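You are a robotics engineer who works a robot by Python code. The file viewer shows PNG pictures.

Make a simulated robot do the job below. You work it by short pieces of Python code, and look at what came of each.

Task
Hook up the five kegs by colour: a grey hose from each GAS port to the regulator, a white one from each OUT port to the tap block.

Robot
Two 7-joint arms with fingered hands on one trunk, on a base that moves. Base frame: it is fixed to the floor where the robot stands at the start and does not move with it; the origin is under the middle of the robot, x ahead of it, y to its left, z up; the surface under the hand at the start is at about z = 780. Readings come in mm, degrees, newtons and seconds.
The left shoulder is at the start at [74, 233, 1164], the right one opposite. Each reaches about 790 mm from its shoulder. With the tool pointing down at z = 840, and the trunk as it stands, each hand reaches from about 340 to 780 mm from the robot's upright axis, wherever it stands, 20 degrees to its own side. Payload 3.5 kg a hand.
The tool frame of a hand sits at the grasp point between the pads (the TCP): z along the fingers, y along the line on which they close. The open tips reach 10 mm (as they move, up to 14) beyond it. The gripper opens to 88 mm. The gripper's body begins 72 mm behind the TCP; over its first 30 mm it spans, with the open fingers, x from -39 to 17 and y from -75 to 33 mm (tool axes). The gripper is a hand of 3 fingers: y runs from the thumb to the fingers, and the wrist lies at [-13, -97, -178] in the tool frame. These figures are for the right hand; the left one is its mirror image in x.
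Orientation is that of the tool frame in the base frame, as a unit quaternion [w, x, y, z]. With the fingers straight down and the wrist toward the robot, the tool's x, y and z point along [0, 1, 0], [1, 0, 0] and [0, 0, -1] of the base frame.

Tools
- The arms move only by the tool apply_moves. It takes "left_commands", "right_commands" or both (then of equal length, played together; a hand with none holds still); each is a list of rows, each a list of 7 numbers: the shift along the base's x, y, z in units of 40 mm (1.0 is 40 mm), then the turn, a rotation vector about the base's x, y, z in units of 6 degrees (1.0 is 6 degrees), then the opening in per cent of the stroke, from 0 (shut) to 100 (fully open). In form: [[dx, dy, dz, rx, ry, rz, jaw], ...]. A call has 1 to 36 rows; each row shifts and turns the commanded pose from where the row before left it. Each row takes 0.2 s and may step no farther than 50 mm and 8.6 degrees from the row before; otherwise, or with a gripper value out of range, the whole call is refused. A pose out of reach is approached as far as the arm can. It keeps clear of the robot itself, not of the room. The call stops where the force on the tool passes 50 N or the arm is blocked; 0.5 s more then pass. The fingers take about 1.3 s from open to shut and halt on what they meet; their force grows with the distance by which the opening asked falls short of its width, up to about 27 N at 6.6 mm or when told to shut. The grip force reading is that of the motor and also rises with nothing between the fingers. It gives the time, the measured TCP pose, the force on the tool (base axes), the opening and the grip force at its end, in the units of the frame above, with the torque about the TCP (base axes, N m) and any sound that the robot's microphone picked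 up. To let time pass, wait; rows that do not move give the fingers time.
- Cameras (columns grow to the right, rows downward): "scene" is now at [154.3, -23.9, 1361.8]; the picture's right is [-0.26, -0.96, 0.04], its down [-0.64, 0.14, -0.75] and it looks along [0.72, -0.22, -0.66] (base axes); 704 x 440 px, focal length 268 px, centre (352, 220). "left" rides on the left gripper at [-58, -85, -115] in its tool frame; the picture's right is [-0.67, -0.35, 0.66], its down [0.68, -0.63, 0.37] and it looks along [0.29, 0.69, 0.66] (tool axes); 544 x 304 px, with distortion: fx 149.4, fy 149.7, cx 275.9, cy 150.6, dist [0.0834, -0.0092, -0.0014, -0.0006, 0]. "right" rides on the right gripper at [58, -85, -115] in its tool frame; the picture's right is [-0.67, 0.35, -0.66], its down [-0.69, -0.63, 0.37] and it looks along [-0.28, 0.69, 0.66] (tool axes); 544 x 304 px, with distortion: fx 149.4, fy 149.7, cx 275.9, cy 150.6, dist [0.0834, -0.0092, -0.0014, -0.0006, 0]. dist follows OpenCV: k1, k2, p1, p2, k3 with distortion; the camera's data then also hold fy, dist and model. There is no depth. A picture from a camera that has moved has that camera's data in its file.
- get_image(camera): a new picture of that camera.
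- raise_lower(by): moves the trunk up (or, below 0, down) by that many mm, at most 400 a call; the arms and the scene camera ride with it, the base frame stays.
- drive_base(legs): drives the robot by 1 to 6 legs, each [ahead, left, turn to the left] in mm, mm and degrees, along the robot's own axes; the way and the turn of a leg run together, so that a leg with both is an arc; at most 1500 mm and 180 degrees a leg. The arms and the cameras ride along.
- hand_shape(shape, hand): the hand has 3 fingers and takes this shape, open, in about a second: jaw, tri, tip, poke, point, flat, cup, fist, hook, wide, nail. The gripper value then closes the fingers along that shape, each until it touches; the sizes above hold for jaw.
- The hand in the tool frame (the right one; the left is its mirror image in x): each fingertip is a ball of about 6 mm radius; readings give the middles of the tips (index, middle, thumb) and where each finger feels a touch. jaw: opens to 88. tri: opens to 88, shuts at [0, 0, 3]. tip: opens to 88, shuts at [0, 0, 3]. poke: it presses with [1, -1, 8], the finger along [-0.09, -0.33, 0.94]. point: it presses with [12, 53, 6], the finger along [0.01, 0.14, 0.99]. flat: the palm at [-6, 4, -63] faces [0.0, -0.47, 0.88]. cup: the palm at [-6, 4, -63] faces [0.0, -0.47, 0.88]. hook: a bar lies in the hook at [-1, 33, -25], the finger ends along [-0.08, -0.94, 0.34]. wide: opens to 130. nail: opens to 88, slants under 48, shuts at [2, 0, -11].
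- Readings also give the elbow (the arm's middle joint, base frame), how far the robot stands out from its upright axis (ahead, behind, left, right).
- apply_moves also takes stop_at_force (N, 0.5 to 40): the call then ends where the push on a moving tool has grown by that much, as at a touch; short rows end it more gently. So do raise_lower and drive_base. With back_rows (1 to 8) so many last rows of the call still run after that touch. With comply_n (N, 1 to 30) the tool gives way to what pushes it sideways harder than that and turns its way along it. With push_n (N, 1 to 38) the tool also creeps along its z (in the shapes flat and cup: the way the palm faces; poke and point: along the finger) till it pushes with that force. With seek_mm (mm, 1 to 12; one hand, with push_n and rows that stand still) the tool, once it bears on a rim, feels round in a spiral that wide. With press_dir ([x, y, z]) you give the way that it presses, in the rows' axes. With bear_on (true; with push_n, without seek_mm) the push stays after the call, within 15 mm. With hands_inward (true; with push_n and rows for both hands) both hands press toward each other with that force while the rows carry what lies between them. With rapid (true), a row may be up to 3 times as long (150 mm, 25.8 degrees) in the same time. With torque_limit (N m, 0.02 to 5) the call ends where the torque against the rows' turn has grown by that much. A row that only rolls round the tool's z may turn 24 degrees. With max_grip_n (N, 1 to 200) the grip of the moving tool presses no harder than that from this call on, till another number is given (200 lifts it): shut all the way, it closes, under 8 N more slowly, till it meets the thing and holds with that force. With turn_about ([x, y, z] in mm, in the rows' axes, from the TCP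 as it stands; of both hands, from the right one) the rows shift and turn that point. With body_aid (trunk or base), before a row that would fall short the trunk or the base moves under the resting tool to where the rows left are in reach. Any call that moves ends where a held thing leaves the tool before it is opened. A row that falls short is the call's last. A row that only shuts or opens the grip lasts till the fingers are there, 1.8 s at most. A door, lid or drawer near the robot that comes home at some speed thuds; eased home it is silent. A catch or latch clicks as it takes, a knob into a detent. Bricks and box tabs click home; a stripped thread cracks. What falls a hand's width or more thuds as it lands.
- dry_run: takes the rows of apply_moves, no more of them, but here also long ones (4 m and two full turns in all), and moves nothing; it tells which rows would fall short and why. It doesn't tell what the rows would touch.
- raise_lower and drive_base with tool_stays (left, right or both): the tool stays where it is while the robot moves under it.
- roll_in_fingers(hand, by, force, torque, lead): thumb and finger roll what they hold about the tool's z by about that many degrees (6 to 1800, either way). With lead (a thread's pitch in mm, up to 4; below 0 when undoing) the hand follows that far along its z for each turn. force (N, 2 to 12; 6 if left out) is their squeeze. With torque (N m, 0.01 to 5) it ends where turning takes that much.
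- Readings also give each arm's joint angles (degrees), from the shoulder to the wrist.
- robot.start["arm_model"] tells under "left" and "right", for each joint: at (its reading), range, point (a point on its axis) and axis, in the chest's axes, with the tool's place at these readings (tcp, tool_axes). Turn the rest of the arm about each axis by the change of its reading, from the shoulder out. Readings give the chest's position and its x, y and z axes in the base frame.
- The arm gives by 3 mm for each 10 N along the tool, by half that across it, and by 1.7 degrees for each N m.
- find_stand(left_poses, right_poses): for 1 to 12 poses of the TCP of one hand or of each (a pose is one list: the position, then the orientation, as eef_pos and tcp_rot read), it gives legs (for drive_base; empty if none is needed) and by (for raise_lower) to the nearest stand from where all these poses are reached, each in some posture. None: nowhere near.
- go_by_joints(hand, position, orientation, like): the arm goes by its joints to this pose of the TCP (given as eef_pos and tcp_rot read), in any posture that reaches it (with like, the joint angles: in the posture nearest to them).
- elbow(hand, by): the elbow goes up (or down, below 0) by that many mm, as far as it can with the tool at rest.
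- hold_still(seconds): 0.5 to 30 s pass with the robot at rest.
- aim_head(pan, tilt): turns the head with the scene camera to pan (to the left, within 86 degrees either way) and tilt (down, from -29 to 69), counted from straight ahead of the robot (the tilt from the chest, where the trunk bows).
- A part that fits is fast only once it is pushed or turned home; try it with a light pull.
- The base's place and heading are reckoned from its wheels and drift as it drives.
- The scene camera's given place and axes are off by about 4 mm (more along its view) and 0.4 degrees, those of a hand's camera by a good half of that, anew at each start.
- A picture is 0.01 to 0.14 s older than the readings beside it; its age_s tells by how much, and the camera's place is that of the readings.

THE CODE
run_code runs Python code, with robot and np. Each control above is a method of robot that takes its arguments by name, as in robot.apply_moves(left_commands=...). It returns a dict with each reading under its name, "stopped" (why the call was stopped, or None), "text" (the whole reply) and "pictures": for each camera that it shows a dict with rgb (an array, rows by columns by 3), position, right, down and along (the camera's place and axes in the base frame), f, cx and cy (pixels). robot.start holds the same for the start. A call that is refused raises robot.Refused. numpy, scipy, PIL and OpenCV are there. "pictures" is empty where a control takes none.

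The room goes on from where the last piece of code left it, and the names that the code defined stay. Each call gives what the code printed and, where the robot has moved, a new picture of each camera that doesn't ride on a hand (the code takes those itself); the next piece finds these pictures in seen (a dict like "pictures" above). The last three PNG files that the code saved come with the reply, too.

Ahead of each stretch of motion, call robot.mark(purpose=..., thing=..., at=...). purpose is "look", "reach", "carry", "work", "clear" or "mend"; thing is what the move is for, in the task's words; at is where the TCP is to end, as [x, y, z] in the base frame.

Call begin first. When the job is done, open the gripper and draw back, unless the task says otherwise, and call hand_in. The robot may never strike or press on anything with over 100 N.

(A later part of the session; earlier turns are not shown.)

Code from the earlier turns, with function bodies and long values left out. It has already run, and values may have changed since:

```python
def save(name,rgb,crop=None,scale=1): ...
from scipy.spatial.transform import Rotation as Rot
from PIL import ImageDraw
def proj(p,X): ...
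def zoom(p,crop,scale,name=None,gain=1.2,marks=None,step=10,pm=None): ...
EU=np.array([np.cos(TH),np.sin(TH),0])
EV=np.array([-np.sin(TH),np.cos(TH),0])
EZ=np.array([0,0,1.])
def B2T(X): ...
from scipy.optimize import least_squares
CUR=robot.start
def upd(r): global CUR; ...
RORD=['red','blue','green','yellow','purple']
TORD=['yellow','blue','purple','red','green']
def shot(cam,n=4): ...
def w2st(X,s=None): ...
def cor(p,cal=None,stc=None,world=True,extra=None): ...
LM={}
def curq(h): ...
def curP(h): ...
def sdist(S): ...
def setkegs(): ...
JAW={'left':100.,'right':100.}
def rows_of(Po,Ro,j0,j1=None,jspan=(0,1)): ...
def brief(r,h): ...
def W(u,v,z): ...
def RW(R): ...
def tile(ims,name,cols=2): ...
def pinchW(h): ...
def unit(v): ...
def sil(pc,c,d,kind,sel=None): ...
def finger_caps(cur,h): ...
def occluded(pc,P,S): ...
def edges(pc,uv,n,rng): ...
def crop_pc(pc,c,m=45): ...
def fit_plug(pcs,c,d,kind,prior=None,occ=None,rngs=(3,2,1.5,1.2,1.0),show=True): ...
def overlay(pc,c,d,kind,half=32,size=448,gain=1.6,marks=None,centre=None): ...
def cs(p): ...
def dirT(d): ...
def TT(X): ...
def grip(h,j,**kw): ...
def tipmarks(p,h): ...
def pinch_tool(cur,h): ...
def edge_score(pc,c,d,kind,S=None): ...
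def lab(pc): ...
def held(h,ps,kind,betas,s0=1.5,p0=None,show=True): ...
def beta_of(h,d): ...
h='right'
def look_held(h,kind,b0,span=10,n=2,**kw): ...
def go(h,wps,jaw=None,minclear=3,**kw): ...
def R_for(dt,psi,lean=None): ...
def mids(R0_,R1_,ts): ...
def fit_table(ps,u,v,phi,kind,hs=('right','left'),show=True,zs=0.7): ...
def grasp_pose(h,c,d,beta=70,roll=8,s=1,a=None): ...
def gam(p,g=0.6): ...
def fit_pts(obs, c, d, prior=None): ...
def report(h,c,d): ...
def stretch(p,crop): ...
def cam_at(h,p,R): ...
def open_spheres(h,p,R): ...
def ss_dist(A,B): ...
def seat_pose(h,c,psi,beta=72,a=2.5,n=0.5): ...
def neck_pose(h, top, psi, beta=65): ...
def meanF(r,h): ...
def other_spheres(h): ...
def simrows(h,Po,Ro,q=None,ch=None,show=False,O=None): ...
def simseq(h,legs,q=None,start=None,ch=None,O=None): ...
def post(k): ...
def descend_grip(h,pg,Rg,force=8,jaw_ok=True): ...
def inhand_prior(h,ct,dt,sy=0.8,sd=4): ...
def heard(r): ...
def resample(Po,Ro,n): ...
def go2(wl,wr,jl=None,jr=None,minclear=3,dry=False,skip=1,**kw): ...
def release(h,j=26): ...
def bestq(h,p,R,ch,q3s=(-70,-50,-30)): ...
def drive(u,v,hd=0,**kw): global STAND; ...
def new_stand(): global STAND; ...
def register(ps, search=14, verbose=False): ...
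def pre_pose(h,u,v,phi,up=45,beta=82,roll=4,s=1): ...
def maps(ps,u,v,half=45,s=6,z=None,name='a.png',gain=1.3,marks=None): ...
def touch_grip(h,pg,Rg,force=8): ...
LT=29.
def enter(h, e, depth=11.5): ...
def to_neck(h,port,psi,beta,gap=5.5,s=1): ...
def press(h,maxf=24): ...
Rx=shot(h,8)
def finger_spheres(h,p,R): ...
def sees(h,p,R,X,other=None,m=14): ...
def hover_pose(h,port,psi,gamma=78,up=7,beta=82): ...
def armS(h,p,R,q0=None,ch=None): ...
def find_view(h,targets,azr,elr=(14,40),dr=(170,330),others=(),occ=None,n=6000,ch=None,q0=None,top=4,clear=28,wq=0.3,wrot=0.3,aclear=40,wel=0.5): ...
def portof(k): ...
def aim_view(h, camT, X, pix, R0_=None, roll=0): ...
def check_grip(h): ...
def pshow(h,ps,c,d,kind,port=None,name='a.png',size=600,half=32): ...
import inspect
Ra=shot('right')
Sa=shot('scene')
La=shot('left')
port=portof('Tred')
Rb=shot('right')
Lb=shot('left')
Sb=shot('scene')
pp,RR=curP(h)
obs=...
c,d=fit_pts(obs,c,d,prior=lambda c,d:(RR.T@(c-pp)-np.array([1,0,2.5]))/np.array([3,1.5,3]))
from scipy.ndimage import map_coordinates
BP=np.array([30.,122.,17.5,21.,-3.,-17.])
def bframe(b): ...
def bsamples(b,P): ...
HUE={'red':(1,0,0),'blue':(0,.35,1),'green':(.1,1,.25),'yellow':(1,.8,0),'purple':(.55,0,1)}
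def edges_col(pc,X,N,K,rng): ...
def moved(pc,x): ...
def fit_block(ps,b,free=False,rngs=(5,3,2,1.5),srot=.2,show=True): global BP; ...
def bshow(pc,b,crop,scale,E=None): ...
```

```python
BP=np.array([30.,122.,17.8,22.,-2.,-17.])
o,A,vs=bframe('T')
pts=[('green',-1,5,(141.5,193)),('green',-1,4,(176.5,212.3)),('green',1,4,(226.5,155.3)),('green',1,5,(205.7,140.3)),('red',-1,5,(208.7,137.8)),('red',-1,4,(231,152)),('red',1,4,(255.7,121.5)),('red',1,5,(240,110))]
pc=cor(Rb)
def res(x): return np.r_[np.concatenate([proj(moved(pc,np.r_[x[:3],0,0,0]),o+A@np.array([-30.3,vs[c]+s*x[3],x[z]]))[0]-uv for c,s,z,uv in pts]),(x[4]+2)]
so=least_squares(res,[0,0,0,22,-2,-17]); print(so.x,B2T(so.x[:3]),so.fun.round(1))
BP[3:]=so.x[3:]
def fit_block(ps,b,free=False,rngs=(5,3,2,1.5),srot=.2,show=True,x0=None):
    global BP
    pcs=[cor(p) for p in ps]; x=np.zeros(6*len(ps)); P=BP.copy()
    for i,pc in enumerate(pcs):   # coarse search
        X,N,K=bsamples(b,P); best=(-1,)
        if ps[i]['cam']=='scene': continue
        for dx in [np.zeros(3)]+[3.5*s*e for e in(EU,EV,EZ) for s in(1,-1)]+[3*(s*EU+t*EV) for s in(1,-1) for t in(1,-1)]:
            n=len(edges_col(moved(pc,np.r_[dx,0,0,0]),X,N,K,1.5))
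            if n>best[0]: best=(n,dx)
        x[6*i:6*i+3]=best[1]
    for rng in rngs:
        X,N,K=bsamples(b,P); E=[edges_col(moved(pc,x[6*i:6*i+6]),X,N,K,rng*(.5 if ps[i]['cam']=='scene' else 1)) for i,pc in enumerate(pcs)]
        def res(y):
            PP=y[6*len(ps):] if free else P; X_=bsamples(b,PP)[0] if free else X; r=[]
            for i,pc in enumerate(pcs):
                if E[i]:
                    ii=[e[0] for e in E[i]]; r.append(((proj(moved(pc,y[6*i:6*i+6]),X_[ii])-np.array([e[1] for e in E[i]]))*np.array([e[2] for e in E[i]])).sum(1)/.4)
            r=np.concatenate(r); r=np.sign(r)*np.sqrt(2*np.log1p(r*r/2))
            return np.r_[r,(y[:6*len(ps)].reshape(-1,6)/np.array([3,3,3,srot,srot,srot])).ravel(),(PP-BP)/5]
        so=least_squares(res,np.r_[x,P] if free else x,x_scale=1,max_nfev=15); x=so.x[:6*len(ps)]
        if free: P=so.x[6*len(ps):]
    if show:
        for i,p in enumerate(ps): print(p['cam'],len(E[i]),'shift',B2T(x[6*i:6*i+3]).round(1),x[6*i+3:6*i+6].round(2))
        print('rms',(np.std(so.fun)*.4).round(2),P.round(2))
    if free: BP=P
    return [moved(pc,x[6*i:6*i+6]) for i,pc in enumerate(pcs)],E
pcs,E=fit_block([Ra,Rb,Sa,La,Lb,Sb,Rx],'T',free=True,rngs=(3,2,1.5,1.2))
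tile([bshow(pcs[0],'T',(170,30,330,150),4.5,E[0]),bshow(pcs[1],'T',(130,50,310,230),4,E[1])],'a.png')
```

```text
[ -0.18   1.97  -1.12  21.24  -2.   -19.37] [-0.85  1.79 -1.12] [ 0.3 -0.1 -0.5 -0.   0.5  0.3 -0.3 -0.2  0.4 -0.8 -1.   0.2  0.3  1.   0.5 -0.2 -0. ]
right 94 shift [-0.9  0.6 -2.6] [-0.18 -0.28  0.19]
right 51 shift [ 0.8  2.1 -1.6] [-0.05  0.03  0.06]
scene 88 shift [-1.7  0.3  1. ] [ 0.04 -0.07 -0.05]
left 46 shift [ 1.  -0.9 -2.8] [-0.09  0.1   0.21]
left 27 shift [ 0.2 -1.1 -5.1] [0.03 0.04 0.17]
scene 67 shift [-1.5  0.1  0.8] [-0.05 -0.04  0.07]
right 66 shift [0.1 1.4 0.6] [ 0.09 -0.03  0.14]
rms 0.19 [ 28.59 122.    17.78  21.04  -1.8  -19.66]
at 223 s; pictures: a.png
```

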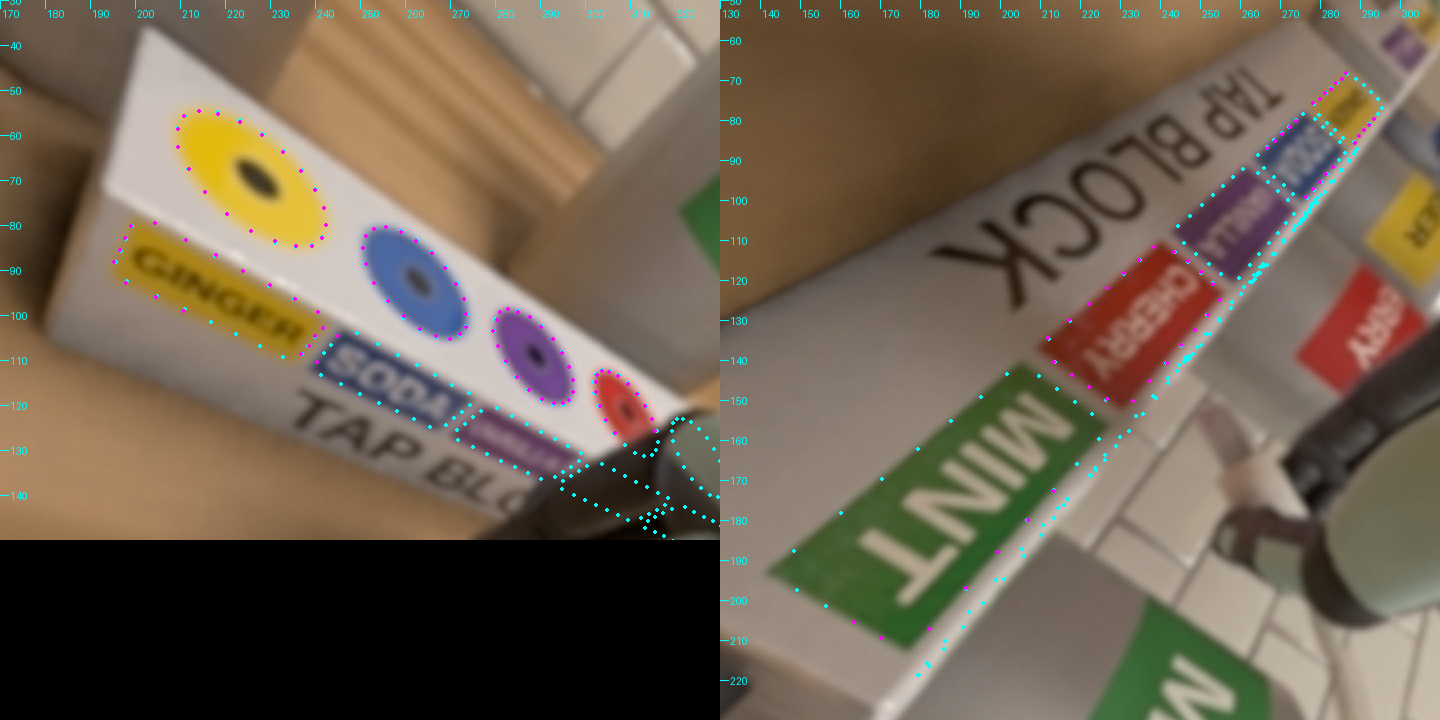

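```python
def edges_col(pc,X,N,K,rng):
    uv=proj(pc,X); im=np.asarray(pc['rgb'],np.float32); T=np.cross(N,np.array([[0,0,1.] if k[0]=='disc' else EU for k in K]))
    t=proj(pc,X+.5*T)-uv; n=np.c_[-t[:,1],t[:,0]]; n/=np.linalg.norm(n,axis=1)[:,None]+1e-9; dn=((proj(pc,X+.5*N)-uv)*n).sum(1); n*=np.sign(dn)[:,None]; ppm=np.abs(dn)*2
    ss=np.arange(-rng-1.5,rng+1.51,.25); out=[]
    q=uv[:,None,:]+ss[None,:,None]*n[:,None,:]-.5; PR=np.stack([map_coordinates(im[...,c],[q[...,1],q[...,0]],order=1,mode='nearest') for c in range(3)],2)/np.array([1.07,1,.95])
    for i in range(len(X)):
        w=pc['position']-X[i]; L=np.linalg.norm(w)
        if not(3<uv[i,0]<im.shape[1]-3 and 3<uv[i,1]<im.shape[0]-3) or -w@pc['along']<20: continue
        if K[i][0]=='disc' and w[2]<.15*L: continue
        if K[i][0]=='lab' and (-w@EU<.2*L or ppm[i]<(.75 if N[i,2]>-.5 else .55)): continue
        pr=PR[i]; hv=np.array(HUE[K[i][1]],float); hv=unit(hv-hv.mean())
        lum=pr[:,np.argmin(hv)]; ch=(pr[:-8]+8)/(pr[8:]+8); ch=ch/ch.mean(1)[:,None]-1; g=ch@hv; d=lum[8:]-lum[:-8]; j=np.argmax(d*(g>0.03))
        if j<1 or j>len(d)-2 or d[j]<10 or g[j]<.07 or g[j]<.7*np.linalg.norm(ch[j]): continue
        ci=pr[j]/pr[j].mean()-1
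        if ci@hv<.1: continue
        seg=lum[j:j+9]; f=np.clip((seg-seg[0])/(seg[-1]-seg[0]),0,1); e=ss[j]+2-np.trapezoid(f,dx=.25)
        out.append((i,uv[i]+e*n[i],n[i]))
    return out
allp={k:v for k,v in globals().items() if isinstance(v,dict) and 'rgb' in v and v.get('cam') in('left','right') and 'stand' in v}
good={'R':[],'T':[]}; seenp=[]
for k,p in allp.items():
    if any(np.linalg.norm(p['position']-s)<4 for s in seenp): continue
    seenp.append(p['position'])
    for b in 'RT':
        X,N,K=bsamples(b,BP); E=edges_col(cor(p),X,N,K,3); nd=sum(K[e[0]][0]=='disc' for e in E); nl=len(E)-nd
        if nd>35 and nl>15: good[b].append(p); print(k,b,nd,nl,TT(p['position']).round(0))
B0=BP.copy(); rs={}
for b in 'RT':
    BP=B0.copy(); fit_block(good[b][:9],b,free=True,rngs=(3,2,1.3)); rs[b]=BP.copy()
```

```text
p R 83 16 [648. 453. 929.]
R4 T 51 23 [373. 328. 927.]
R5 T 50 27 [373. 327. 914.]
R9 R 97 49 [589. 163. 918.]
Ra T 77 30 [578. 163. 934.]
Rc T 85 38 [589. 176. 908.]
Rl R 100 68 [588. 165. 894.]
Rm_ R 87 39 [539. 211. 920.]
Rq R 46 72 [584. 164. 860.]
Rr R 99 72 [579. 171. 881.]
Rt_ T 42 40 [523. 132. 981.]
left 95 shift [ 0.7 -0.8 -2.1] [-0.11  0.04  0.  ]
right 149 shift [ 1.   0.8 -1.4] [ 0.13 -0.15  0.14]
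right 167 shift [ 1.3 -1.  -2.1] [ 0.07 -0.21  0.11]
right 128 shift [-0.3 -0.2 -1.4] [-0.16 -0.23 -0.07]
right 129 shift [ 1.   2.3 -1.3] [ 0.02 -0.2   0.13]
right 173 shift [ 1.6  0.7 -1.9] [-0.05 -0.3   0.12]
rms 0.21 [ 27.68 122.    17.6   21.16  -2.87 -21.01]
right 76 shift [-0.6  2.1 -1.5] [-0.04 -0.09 -0.  ]
right 79 shift [-1.   0.7 -1.1] [-0.15 -0.13 -0.01]
right 107 shift [-0.4  0.8 -2.4] [-0.15 -0.16  0.1 ]
right 127 shift [ 1.   2.3 -2.1] [-0.16 -0.13  0.17]
right 78 shift [ 2.2  0.3 -2.6] [-0.06 -0.06  0.22]
rms 0.24 [ 27.66 122.    17.55  21.18  -2.49 -20.89]
at 223 s; pictures: none, as the robot has not moved
```

```python
BP=np.array([27.7,122,17.6,21.17,-2.7,-20.95])
def hole(k): return LM[k].copy()
def c2s(pc):
    # world camera -> stand frame
    q=dict(pc); q['position']=w2st(pc['position'])
    for k in('right','down','along'): q[k]=w2st(pc['position']+np.asarray(pc[k]))-q['position']
    return q
pcs,E=fit_block([Rb,Lb,Sb],'T',rngs=(3,2,1.3))
PC=[c2s(p) for p in pcs]
tile([zoom(gam(Rb,.8),(240,142,285,187),14,gain=1.35,step=5),zoom(gam(Sb,.9),(356,183,388,215),20,gain=1.0,step=2,marks=None,pm=proj(PC[2],w2st(LM['Tred'])))],'a.png')
print(proj(PC[2],w2st(LM['Tred'])))
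```

```text
right 75 shift [ 1.4  1.9 -2.4] [-0.09  0.1   0.04]
left 31 shift [-0.  -1.8 -6.3] [-0.06  0.08  0.2 ]
scene 70 shift [-0.6  0.   0.1] [-0.05 -0.02  0.08]
rms 0.22 [ 27.7  122.    17.6   21.17  -2.7  -20.95]
[[371.46 209.75]]
at 223 s; pictures: a.png
```

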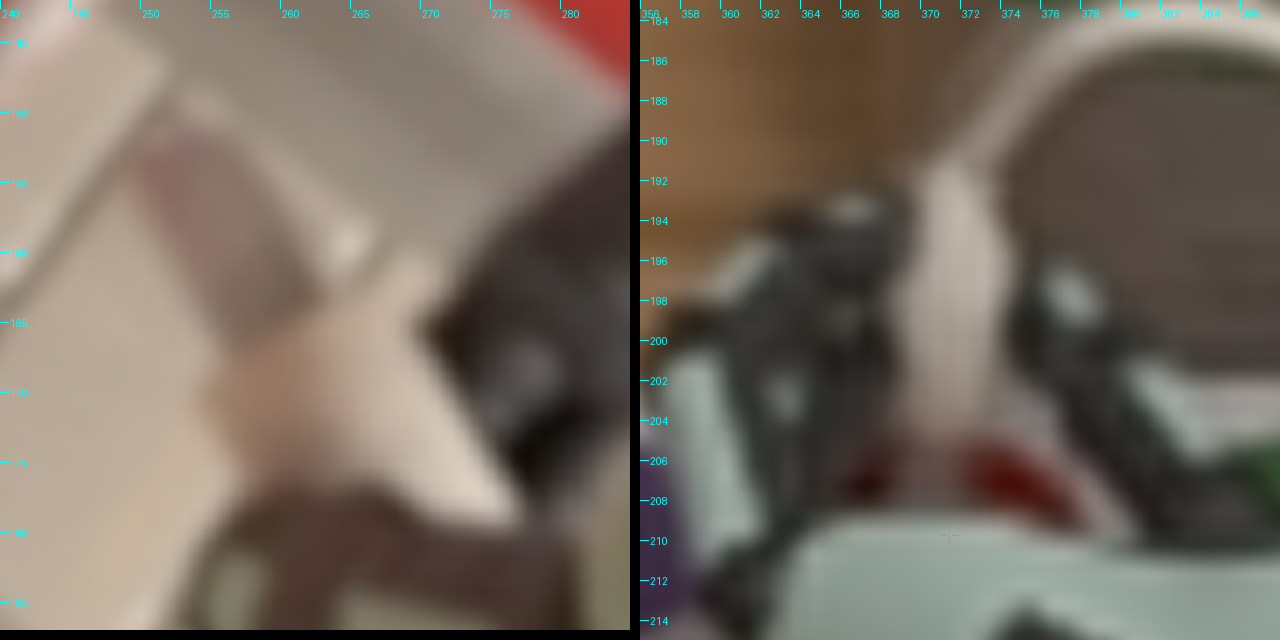

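```python
def fit_pl(obs,c,d,prior=None,lines=()):
    # obs: (camera, s, uv, sigma); lines: (camera, uv, sigma): uv lies on the axis
    a=unit(np.cross(d,[.3,.5,.8])); b=np.cross(d,a)
    def par(x): return c+x[:3],unit(d+x[3]*a+x[4]*b)
    def res(x):
        cc,dd=par(x); r=[(proj(pc,cc+s*dd)[0]-np.array(uv))/sg for pc,s,uv,sg in obs]
        for pc,uv,sg in lines:
            q=proj(pc,cc+np.outer(np.arange(-30,36,5.),dd)); i=min(len(q)-2,np.argmin(np.linalg.norm((q[1:]+q[:-1])/2-uv,axis=1))); t=unit(q[i+1]-q[i]); w=np.array(uv)-q[i]; r.append([(t[0]*w[1]-t[1]*w[0])/sg])
        return np.r_[np.concatenate(r),x[:3]/20,x[3:]/1,prior(cc,dd) if prior else []]
    so=least_squares(res,np.zeros(5)); n=2*len(obs)+len(lines); cc,dd=par(so.x)
    C=np.linalg.inv(so.jac.T@so.jac); G=np.c_[np.eye(3),LT*a,LT*b]; Rm=np.stack([B2T(e) for e in np.eye(3)],1); sd=np.sqrt(np.diag(Rm@G@C@G.T@Rm.T))
    print('res',so.fun[:n].round(1),'tip sd',sd.round(1)); return cc,dd
H_=w2st(LM['Tred'])
c,d=fit_pl([(PC[0],LT,(251.9,152.3),.5),(PC[0],13,(260.1,164.9),.5),(PC[1],-24,(425.5,40),2),(PC[2],-24,(371.7,191.3),(np.array([.3,.8])))],c,d,lines=[(PC[0],(267.3,177.7),.7),(PC[2],(371.5,199),.25),(PC[2],(370.8,207),.3)])
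report(h,c,d); print('tip-hole',B2T(c+LT*d-H_))
tile([overlay(gam(p,.8),c,d,'w',size=520,marks=[H_],centre=c+16*d,gain=1.2,half=36) for p in PC],'a.png',3)
```

```text
res [-0.8 -0.3  0.3 -0.1 -1.4  2.2  0.8  0.2 -2.1 -0.   0.7] tip sd [1.1 0.8 0.3]
c tool [5.65 2.47 1.61] beta 105 ytilt 1 tip [722.5  -5.5 840.2] dir [-0.43  0.03 -0.9 ]
tip-hole [-12.77   2.9    9.83]
at 223 s; pictures: a.png
```

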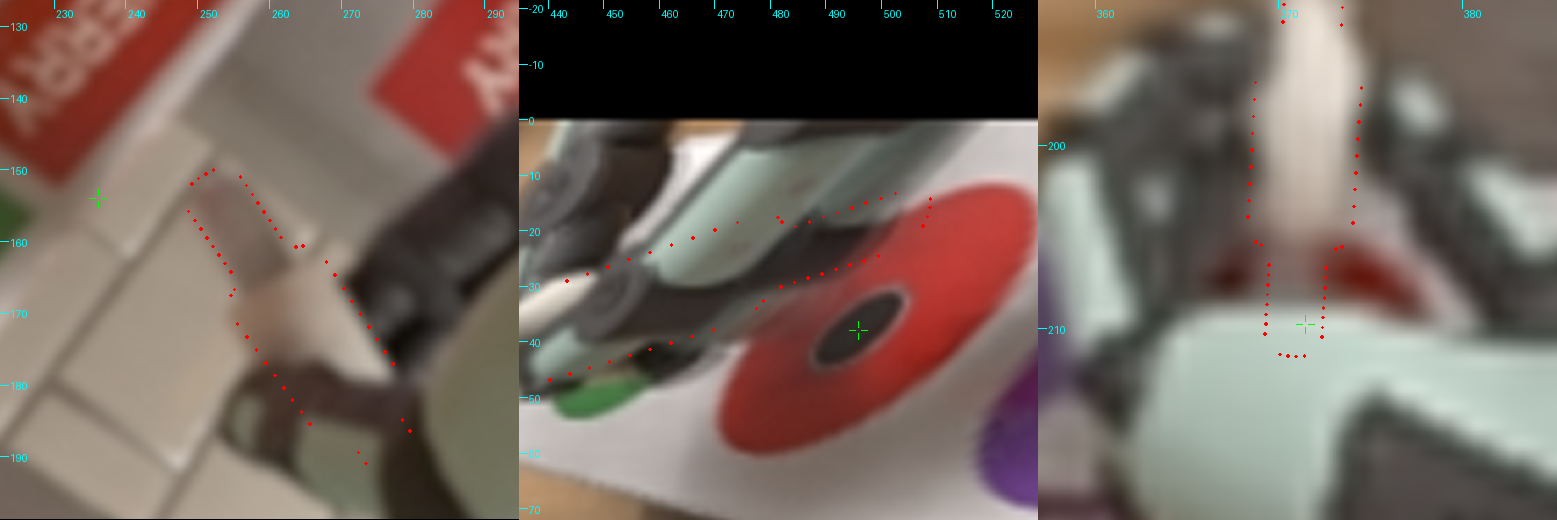

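```python
def mv(h,e,n=None,j=None,step=4,**kw):
    # shift in table axes
    E=W(*e)-W(0,0,0); n=n or max(2,int(np.ceil(np.linalg.norm(E)/step)))
    r=upd(robot.apply_moves(**{h+'_commands':[list(E/n/40)+[0,0,0,JAW[h] if j is None else j]]*n},**kw))
    if j is not None: JAW[h]=j
    print('stop' if r['stopped'] else 'ok',TT(curP(h)[0]).round(1),'F',B2T(r[h+'_force']).round(1),CUR[h+'_fingertips'],heard(r)); return r
def camframe(pc): return np.asarray(pc['position']),np.stack([pc['right'],pc['down'],pc['along']],1)
o_,A_=camframe(PC[0]); INC=(A_.T@(c-o_),A_.T@d)
def look(k,h,cams=('scene',),show=True,half=30):
    global PS,PC,c,d
    PS=[shot(h)]+[shot(x) for x in cams]; pcs,E=fit_block(PS,k[0],rngs=(3,2,1.3)); PC=[c2s(p) for p in pcs]
    o_,A_=camframe(PC[0]); c=o_+A_@INC[0]; d=A_@INC[1]; H_=w2st(LM[k]); print('tip-hole',B2T(c+LT*d-H_).round(1),'dir',B2T(d).round(2))
    if show: tile([overlay(gam(p,.8),c,d,KIND,size=520,marks=[H_],centre=c+18*d,gain=1.2,half=half) for p in PC],'a.png',len(PC))
KIND='w'; JAW['right']=0
robot.mark(purpose='carry',thing='white hose plug to the cherry (red) tap port',at=[float(x) for x in curP(h)[0]+W(12,-3,-6)-W(0,0,0)])
mv(h,(12.2,-2.9,-6))
look('Tred',h,('left','scene'))
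```

```text
ok [745.5 -10.9 863.8] F [-1.6  0.2  1.9] [[9.7, 5.9, 2.5], [-8.6, 8.3, 3.6], [-1.5, -9.0, 1.2]] []
right 77 shift [ 1.8  1.5 -1.6] [0.07 0.02 0.09]
left 23 shift [-0.2 -0.5 -4.5] [0.02 0.05 0.2 ]
scene 64 shift [-0.7  0.1  0.2] [-0.02 -0.02  0.03]
rms 0.21 [ 27.7  122.    17.6   21.17  -2.7  -20.95]
tip-hole [-0.7  0.4  3.8] dir [-0.43  0.03 -0.9 ]
at 227 s; pictures: scene, a.png
```

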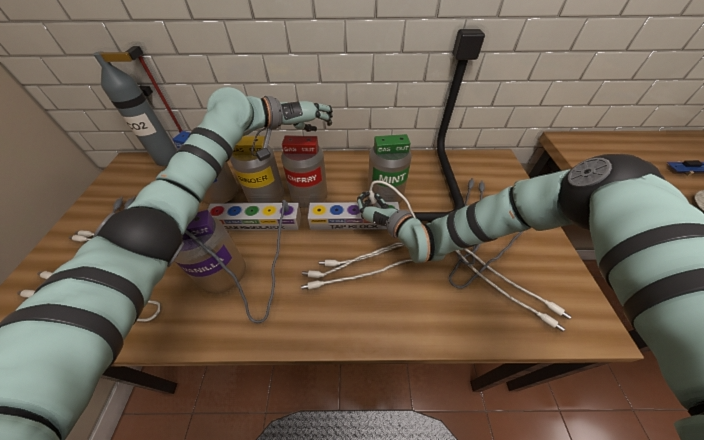

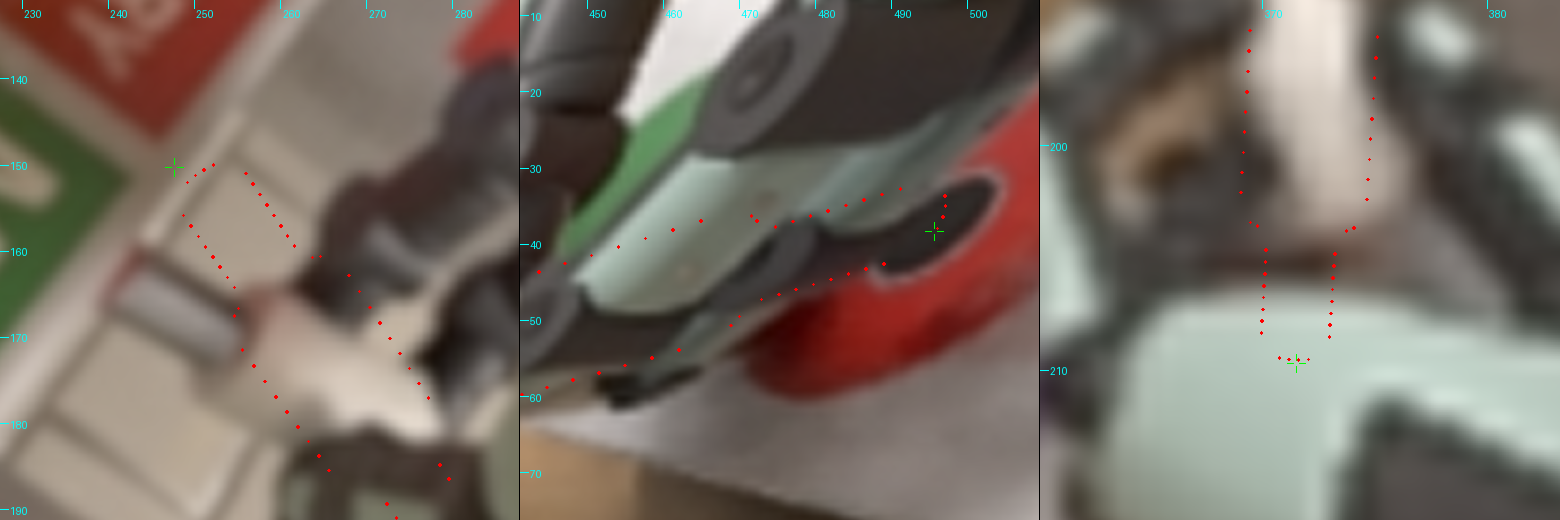

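```python
tile([zoom(gam(PS[0],.8),(230,145,290,205),10,gain=1.35,step=5),zoom(gam(PS[2],.9),(356,180,392,216),17,gain=1.0,step=2,pm=proj(PC[2],H_)),zoom(gam(PS[1],.8),(410,10,510,90),6,gain=1.3)],'a.png',3)
print(CUR['right_touch'])
```

```text
[[9.8, 7.4, 2.8], [-10.2, 8.6, 2.6], [-1.5, -6.0, 1.4]]
at 227 s; pictures: a.png
```

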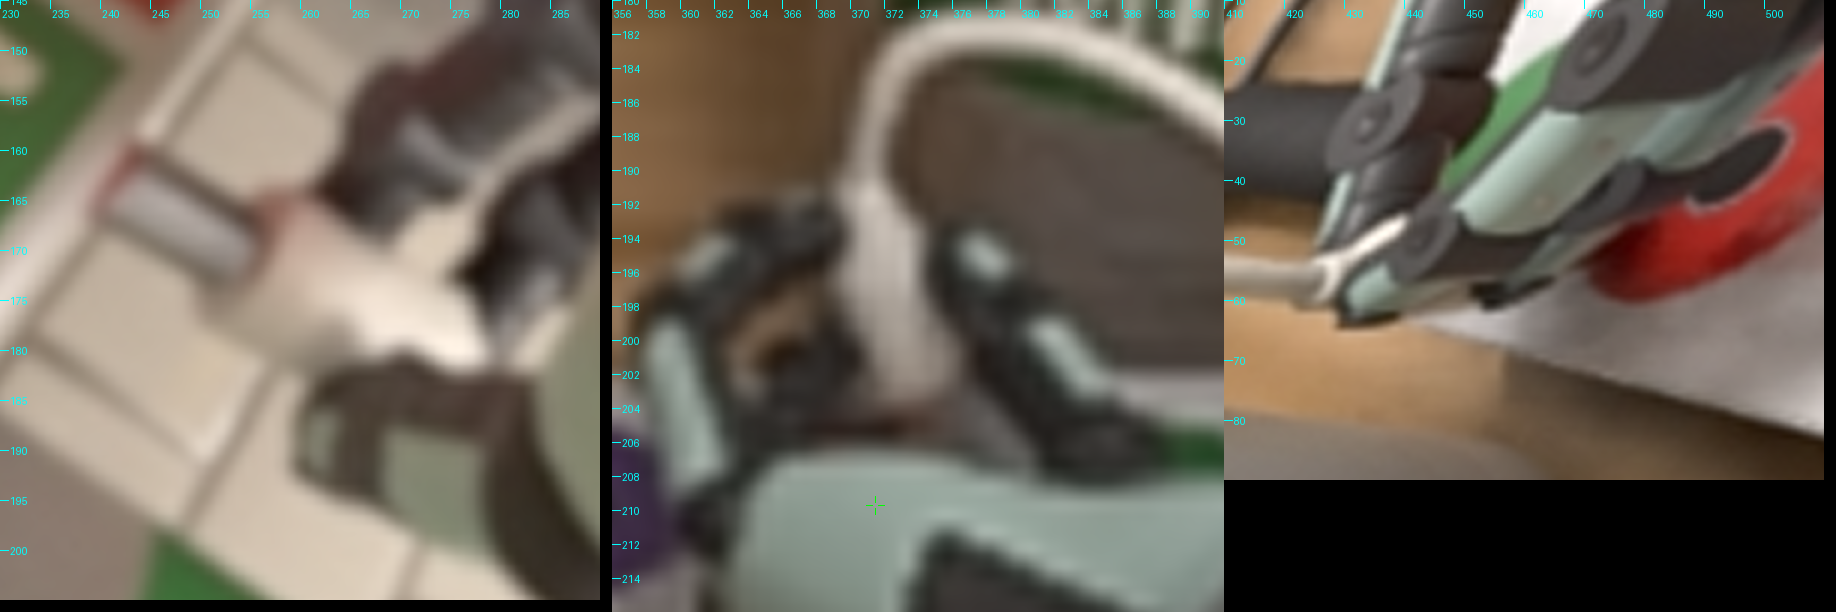

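```python
c,d=fit_pl([(PC[0],LT,(241.6,163.2),.5),(PC[0],13,(255.2,171.2),.6),(PC[1],-24,(425,56),2),(PC[2],-24,(370.5,191.2),(np.array([.3,.8])))],c,d,lines=[(PC[0],(268,178.8),1),(PC[2],(372,197),.25),(PC[2],(373.7,203),.3)])
report(h,c,d); print('tip-hole',B2T(c+LT*d-H_))
tile([overlay(gam(p,.8),c,d,'w',size=520,marks=[H_],centre=c+8*d,gain=1.2,half=42) for p in PC],'a.png',3)
r=upd(robot.hold_still(seconds=0.5)); print(r['text'].split('right_eef_pos')[1][:600])
```

```text
res [-0.4  0.1  0.2 -0.7 -1.1 -0.4 -0.3 -1.  -1.   0.7  0.3] tip sd [2.1 1.2 0.4]
c tool [4.06 1.11 3.87] beta 89 ytilt -15 tip [744.5 -16.7 833.3] dir [-0.15 -0.25 -0.96]
tip-hole [ 9.76 -8.86  2.92]
: [690.8, -270.2, 863.6]
right_tcp_rot: [0.633, 0.138, 0.753, -0.113]
right_force: [1.5, -0.6, 0.6]
right_mean force: [-0.31, 0.35, 0.57]
right_ft_torque: [-0.02, -0.03, -0.02]
right_grip_width: 6.7
right_grip_force: 19.7
right_shape: jaw
right_fingertips: [[9.5, 5.3, 2.4], [-9.0, 10.1, 3.0], [-4.4, -9.3, 0.5]]
right_touch: [[10.6, 6.8, 2.0], [-8.9, 9.9, 2.5], [-3.0, -5.1, 1.4]]
right_joint angles: [93.2, 33.5, -126.1, 85.4, -28.1, -60.9, 90.2]
right_elbow: [354.3, -405.7, 1138.0]
trunk travel left (down, up): [-225.0, 229.0]
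robot x, y, heading: [112.3, -1.6, -20.4]
stands out: [763.0, 237.0,
at 231 s; pictures: scene, a.png
```

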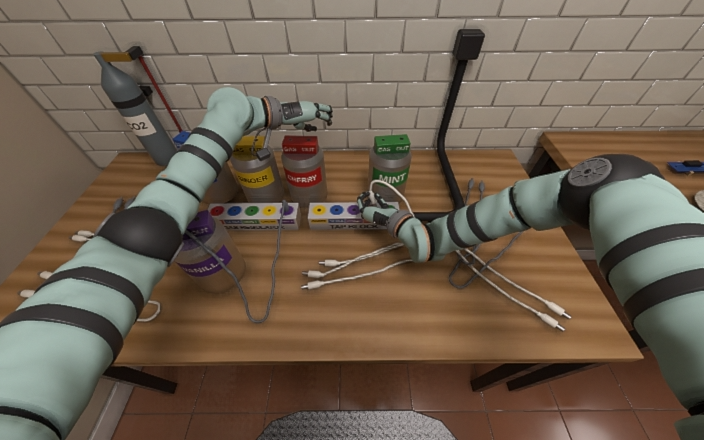

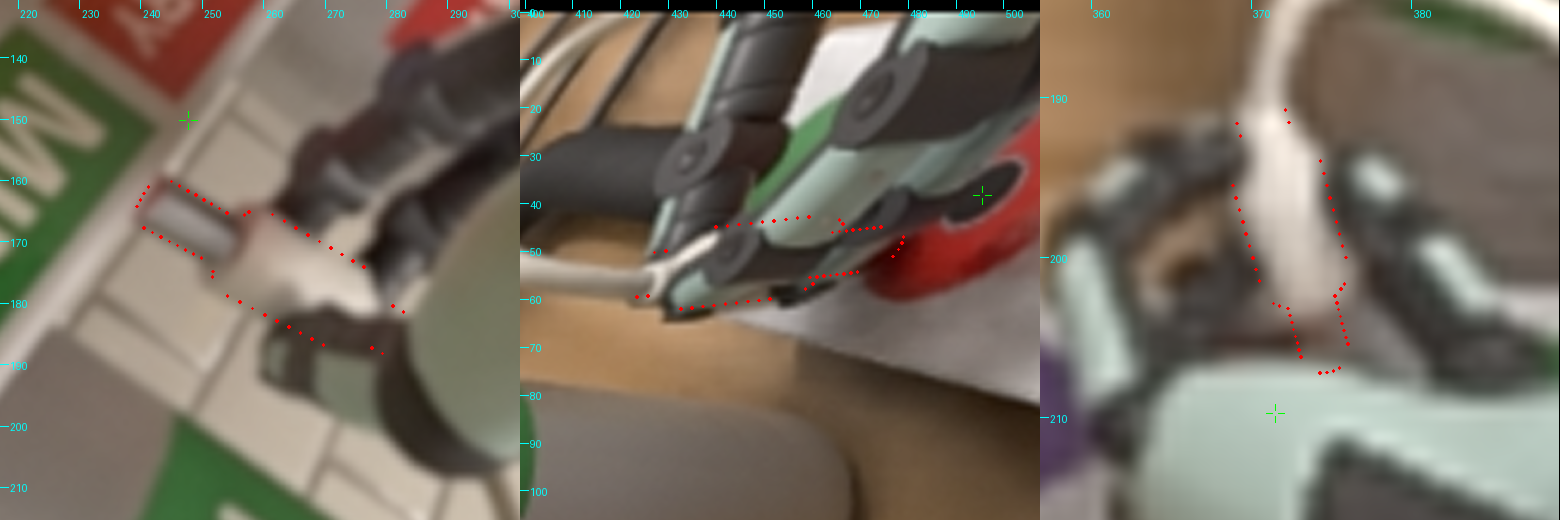

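```python
robot.mark(purpose='mend',thing='white hose plug at the cherry (red) tap port',at=[float(x) for x in curP(h)[0]+W(-6,8,4)-W(0,0,0)])
mv(h,(-6,8,4),n=4,max_grip_n=6)
print(CUR['right_grip_force'],CUR['right_touch'])
o_,A_=camframe(PC[0]); INC=(A_.T@(c-o_),A_.T@d)
look('Tred',h,('left','scene'),half=40)
```

```text
ok [740.1  -3.7 867.7] F [ 0.7  0.9 -0.2] [[6.2, 8.1, 4.9], [-8.9, 7.3, 3.1], [-1.1, -10.5, 1.8]] []
6.4 [[5.9, 9.3, 4.1], [-8.5, 6.9, 3.0], [-1.6, -5.9, 2.8]]
right 85 shift [ 1.8  0.9 -0.6] [0.07 0.03 0.08]
left 22 shift [-0.2 -0.6 -4.8] [-0.01  0.08  0.23]
scene 66 shift [-1.   0.1  0.5] [-0.04 -0.02  0.06]
rms 0.22 [ 27.7  122.    17.6   21.17  -2.7  -20.95]
tip-hole [ 4.3 -0.6  6.9] dir [-0.15 -0.25 -0.95]
at 235 s; pictures: scene, a.png
```

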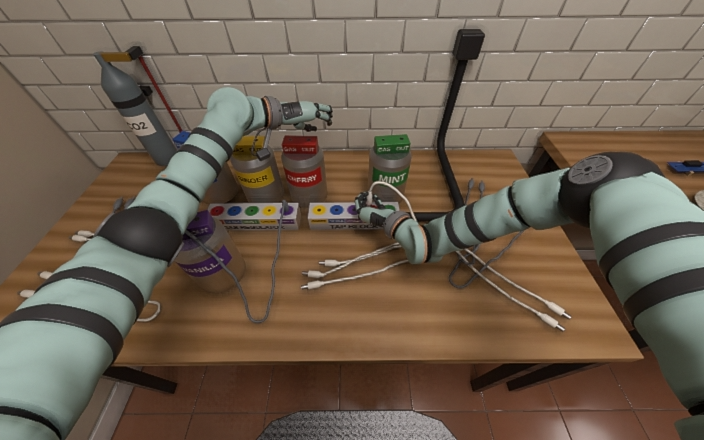

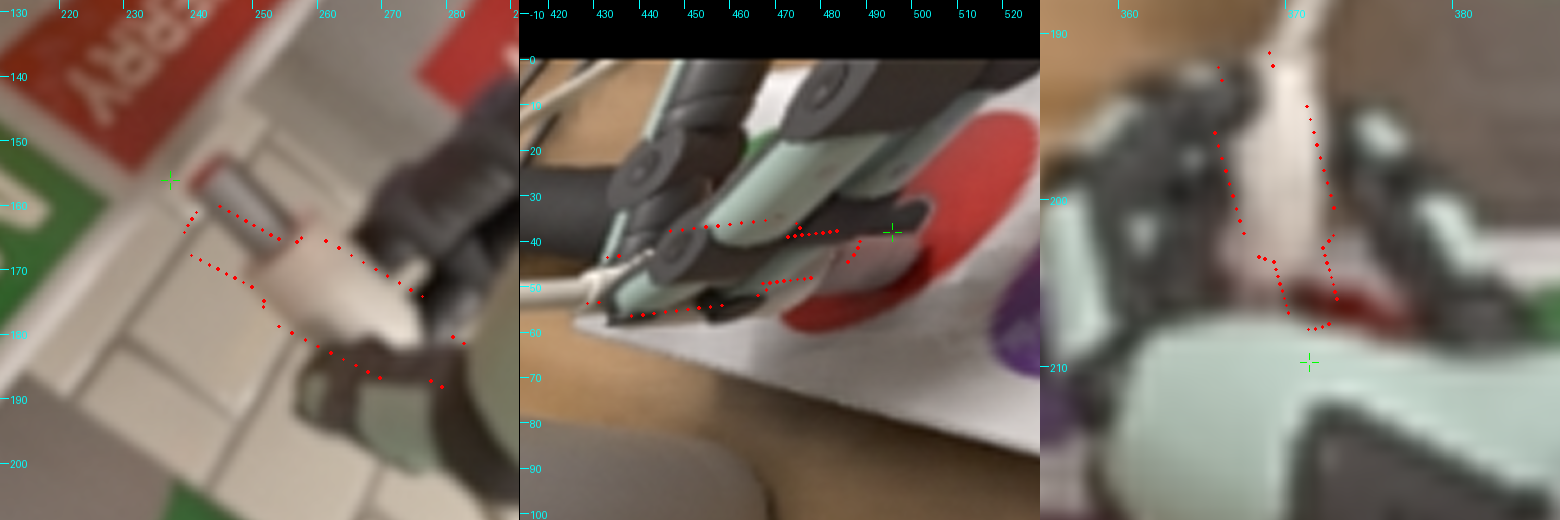

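```python
tile([zoom(gam(PS[0],.8),(230,143,280,193),12,gain=1.35,step=5),zoom(gam(PS[2],.9),(356,183,388,215),18.5,gain=1.0,step=2,pm=proj(PC[2],H_)),zoom(gam(PS[1],.7),(460,15,515,70),11,gain=1.3,step=5,pm=proj(PC[1],H_))],'a.png',3)
print(proj(PC[1],H_),proj(PC[2],H_))
```

```text
[[495.8   38.13]] [[371.45 209.74]]
at 235 s; pictures: a.png
```

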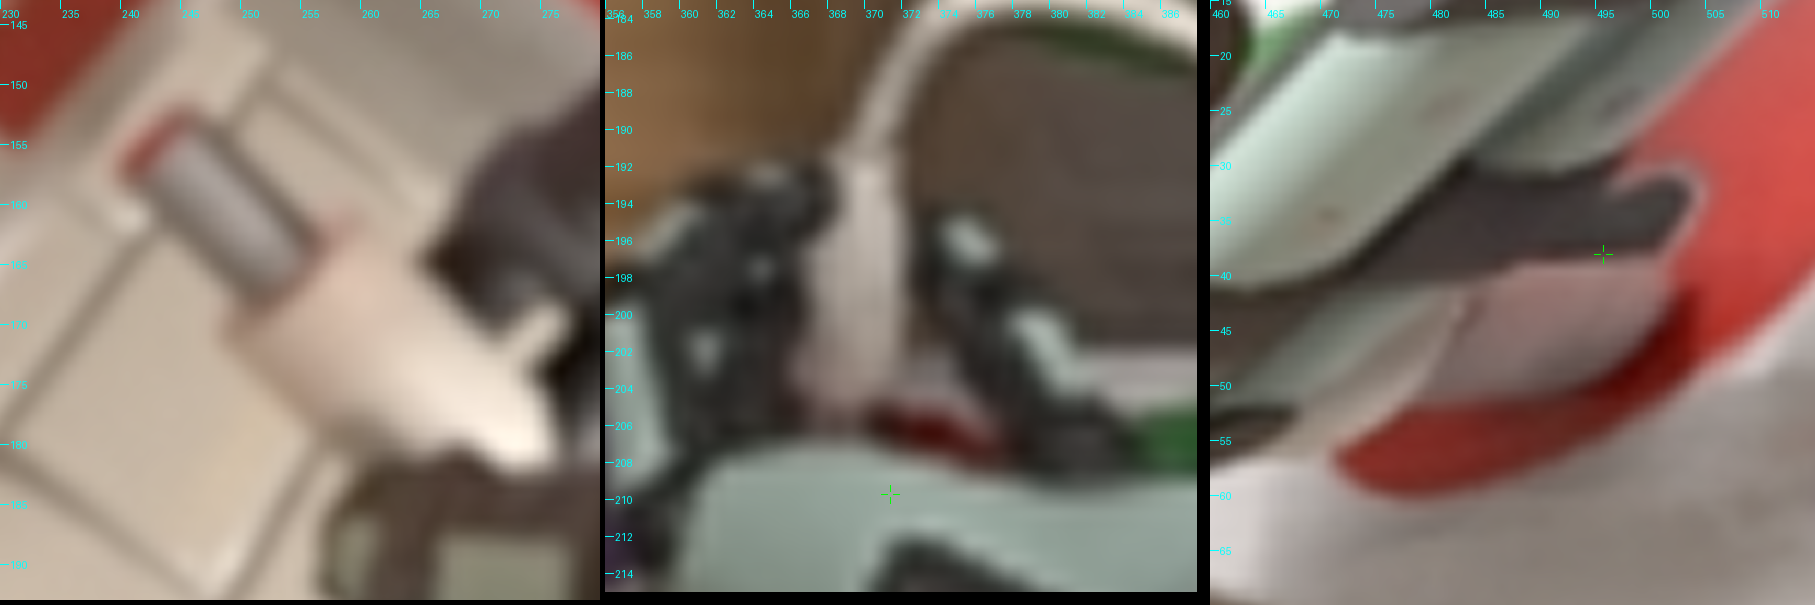

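```python
c,d=fit_pl([(PC[0],LT,(242.9,155.1),.4),(PC[0],13,(253.2,165.6),.5),(PC[1],LT,(495.3,44.9),.8),(PC[1],-24,(426,51),2),(PC[2],-24,(370,191.3),(np.array([.3,.8])))],c,d,lines=[(PC[0],(262,174),1),(PC[2],(369.4,199),.3),(PC[2],(368.9,203),.3)])
report(h,c,d); print('tip-hole',B2T(c+LT*d-H_))
tile([overlay(gam(p,.8),c,d,'w',size=520,marks=[H_],centre=c+12*d,gain=1.2,half=36) for p in PC],'a.png',3)
o_,A_=camframe(PC[0]); INC=(A_.T@(c-o_),A_.T@d)
```

```text
res [-1.1 -1.1  1.3  0.9 -0.4 -0.3 -0.5 -0.1  0.1 -0.3  0.2 -0.5 -0.1] tip sd [0.5 0.5 0.3]
c tool [6.97 2.09 5.55] beta 91 ytilt 2 tip [739.4  -0.4 833.4] dir [-0.18  0.04 -0.98]
tip-hole [4.57 8.02 2.9 ]
at 235 s; pictures: a.png
```

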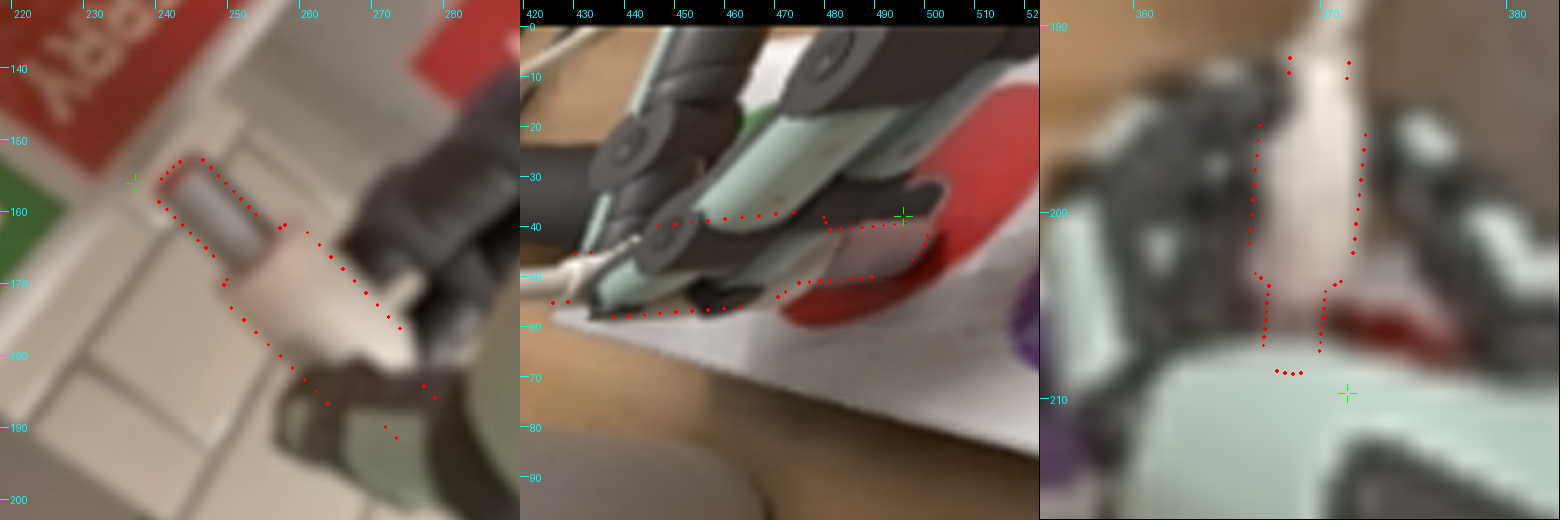

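```python
robot.mark(purpose='carry',thing='white hose plug to the cherry (red) tap port',at=[float(x) for x in curP(h)[0]+W(-4.4,-8,0)-W(0,0,0)])
mv(h,(-4.4,-8,0),n=3)
look('Tred',h,('left','scene'),half=26)
```

```text
ok [736.3 -11.8 867.7] F [ 0.3 -0.1 -0.2] [[6.2, 8.1, 4.9], [-8.8, 7.6, 3.0], [0.0, -10.8, 2.1]] []
right 75 shift [ 0.8  1.2 -1.9] [0.09 0.02 0.06]
left 26 shift [ 0.1 -1.4 -5.8] [-0.02  0.07  0.16]
scene 70 shift [-0.8  0.1  0.1] [-0.09 -0.02  0.12]
rms 0.22 [ 27.7  122.    17.6   21.17  -2.7  -20.95]
tip-hole [-0.3 -0.2  2.6] dir [-0.18  0.04 -0.98]
at 236 s; pictures: scene, a.png
```

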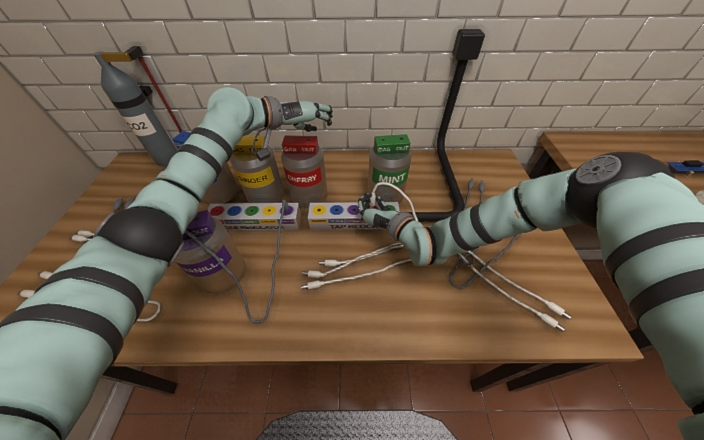

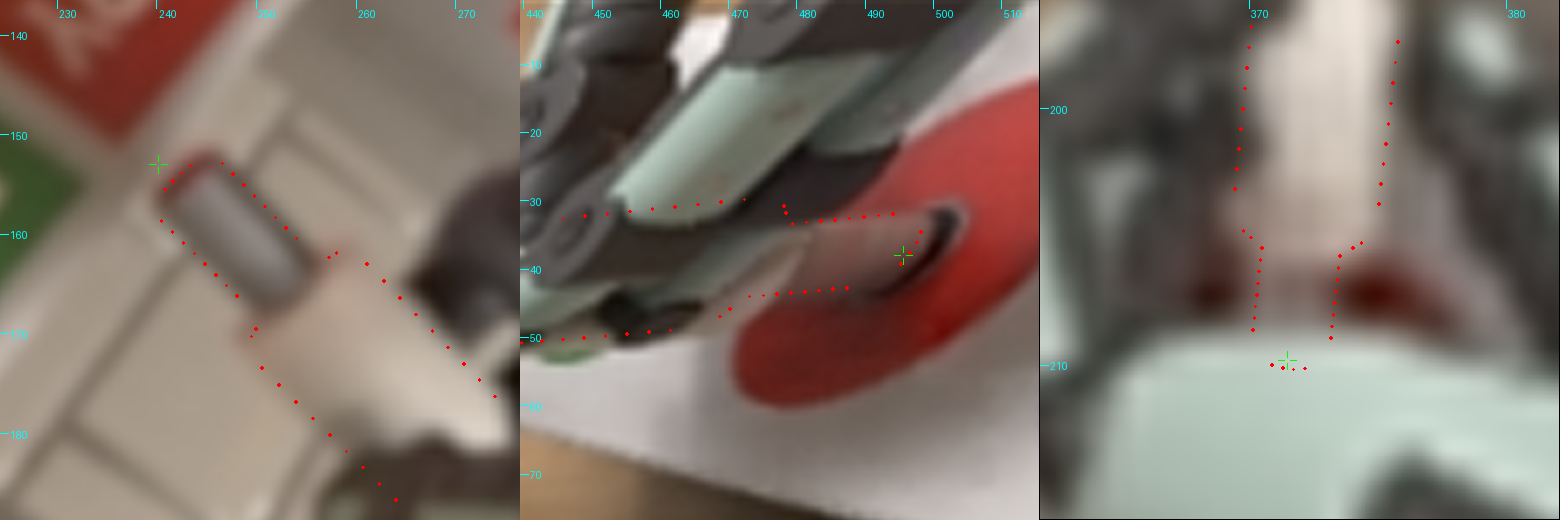

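```python
robot.mark(purpose='work',thing='white hose plug into the cherry (red) tap port',at=[float(x) for x in curP(h)[0]+W(-5,1,-13)-W(0,0,0)])
def rowsT(es,j=0): return [list((W(*e)-W(0,0,0))/40)+[0,0,0,j] for e in es]
r=upd(robot.apply_moves(right_commands=rowsT([(0,0,-1.5),(0,0,-1.5),(-.3,0,-1.5),(-.7,.2,-1.2),(-1,.2,-.8),(-1,.2,-.8)]),stop_at_force=3))
print(r['stopped'],TT(curP(h)[0]),B2T(r['right_force']),CUR['right_fingertips'])
look('Tred',h,('left','scene'),half=26)
```

```text
stopped in row 6 (right hand): the force on the tool changed by as much as was asked; the commanded pose now lies on the row's line, as far along as the tool got [734.7 -11.3 862.8] [ 0.1  -0.28  0.9 ] [[6.3, 7.9, 3.7], [-9.5, 7.9, 2.6], [0.0, -10.8, 2.1]]
right 75 shift [ 1.3  0.9 -1.7] [0.05 0.02 0.09]
left 26 shift [-0.  -0.9 -5.5] [-0.06  0.09  0.2 ]
scene 71 shift [-0.9 -0.   0.2] [-0.07 -0.02  0.1 ]
rms 0.23 [ 27.7  122.    17.6   21.17  -2.7  -20.95]
tip-hole [-1.1 -0.  -1.9] dir [-0.18  0.04 -0.98]
at 238 s; pictures: scene, a.png
```

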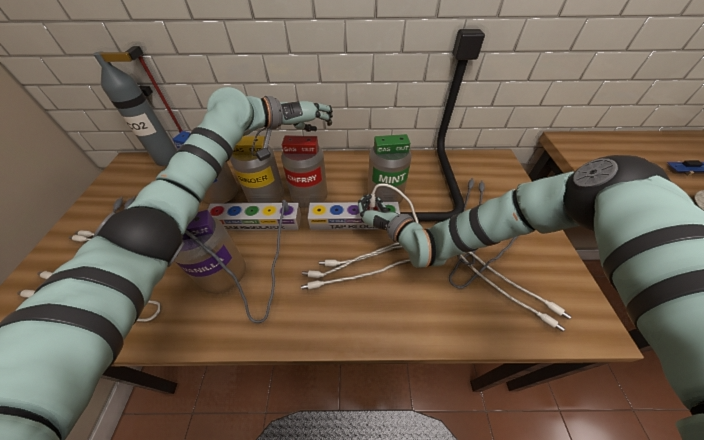

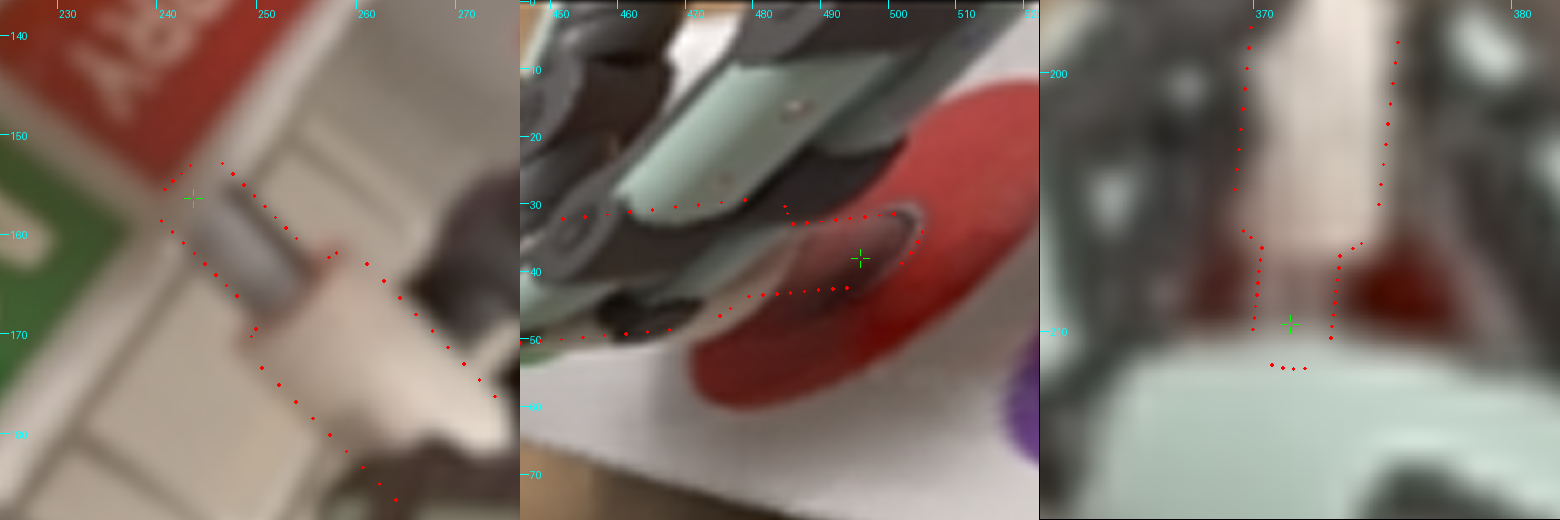

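```python
r=upd(robot.apply_moves(right_commands=rowsT([(-1.3,.3,-.4),(-1.3,.3,-.5),(-1.2,.3,-.8),(-.4,0,-1.5)]+[(0,0,-1.6)]*4),stop_at_force=6))
print(r['stopped'],TT(curP(h)[0]),B2T(r['right_force']),CUR['right_fingertips'],heard(r))
look('Tred',h,('left','scene'),half=30)
```

```text
stopped in row 7 (right hand): the force on the tool changed by as much as was asked; the commanded pose now lies on the row's line, as far along as the tool got [731.4  -9.4 859.8] [-0.64  0.3   1.  ] [[6.3, 7.9, 3.7], [-9.4, 8.2, 3.9], [-0.9, -12.2, 3.2]] []
right 73 shift [ 2.8  0.4 -1.1] [0.01 0.02 0.06]
left 28 shift [-0.   0.5 -3.2] [0.07 0.06 0.14]
scene 77 shift [-1.3 -0.1  1.2] [-0.1  -0.    0.13]
rms 0.21 [ 27.7  122.    17.6   21.17  -2.7  -20.95]
tip-hole [-4.7  1.  -5.1] dir [-0.17  0.05 -0.98]
at 240 s; pictures: scene, a.png
```

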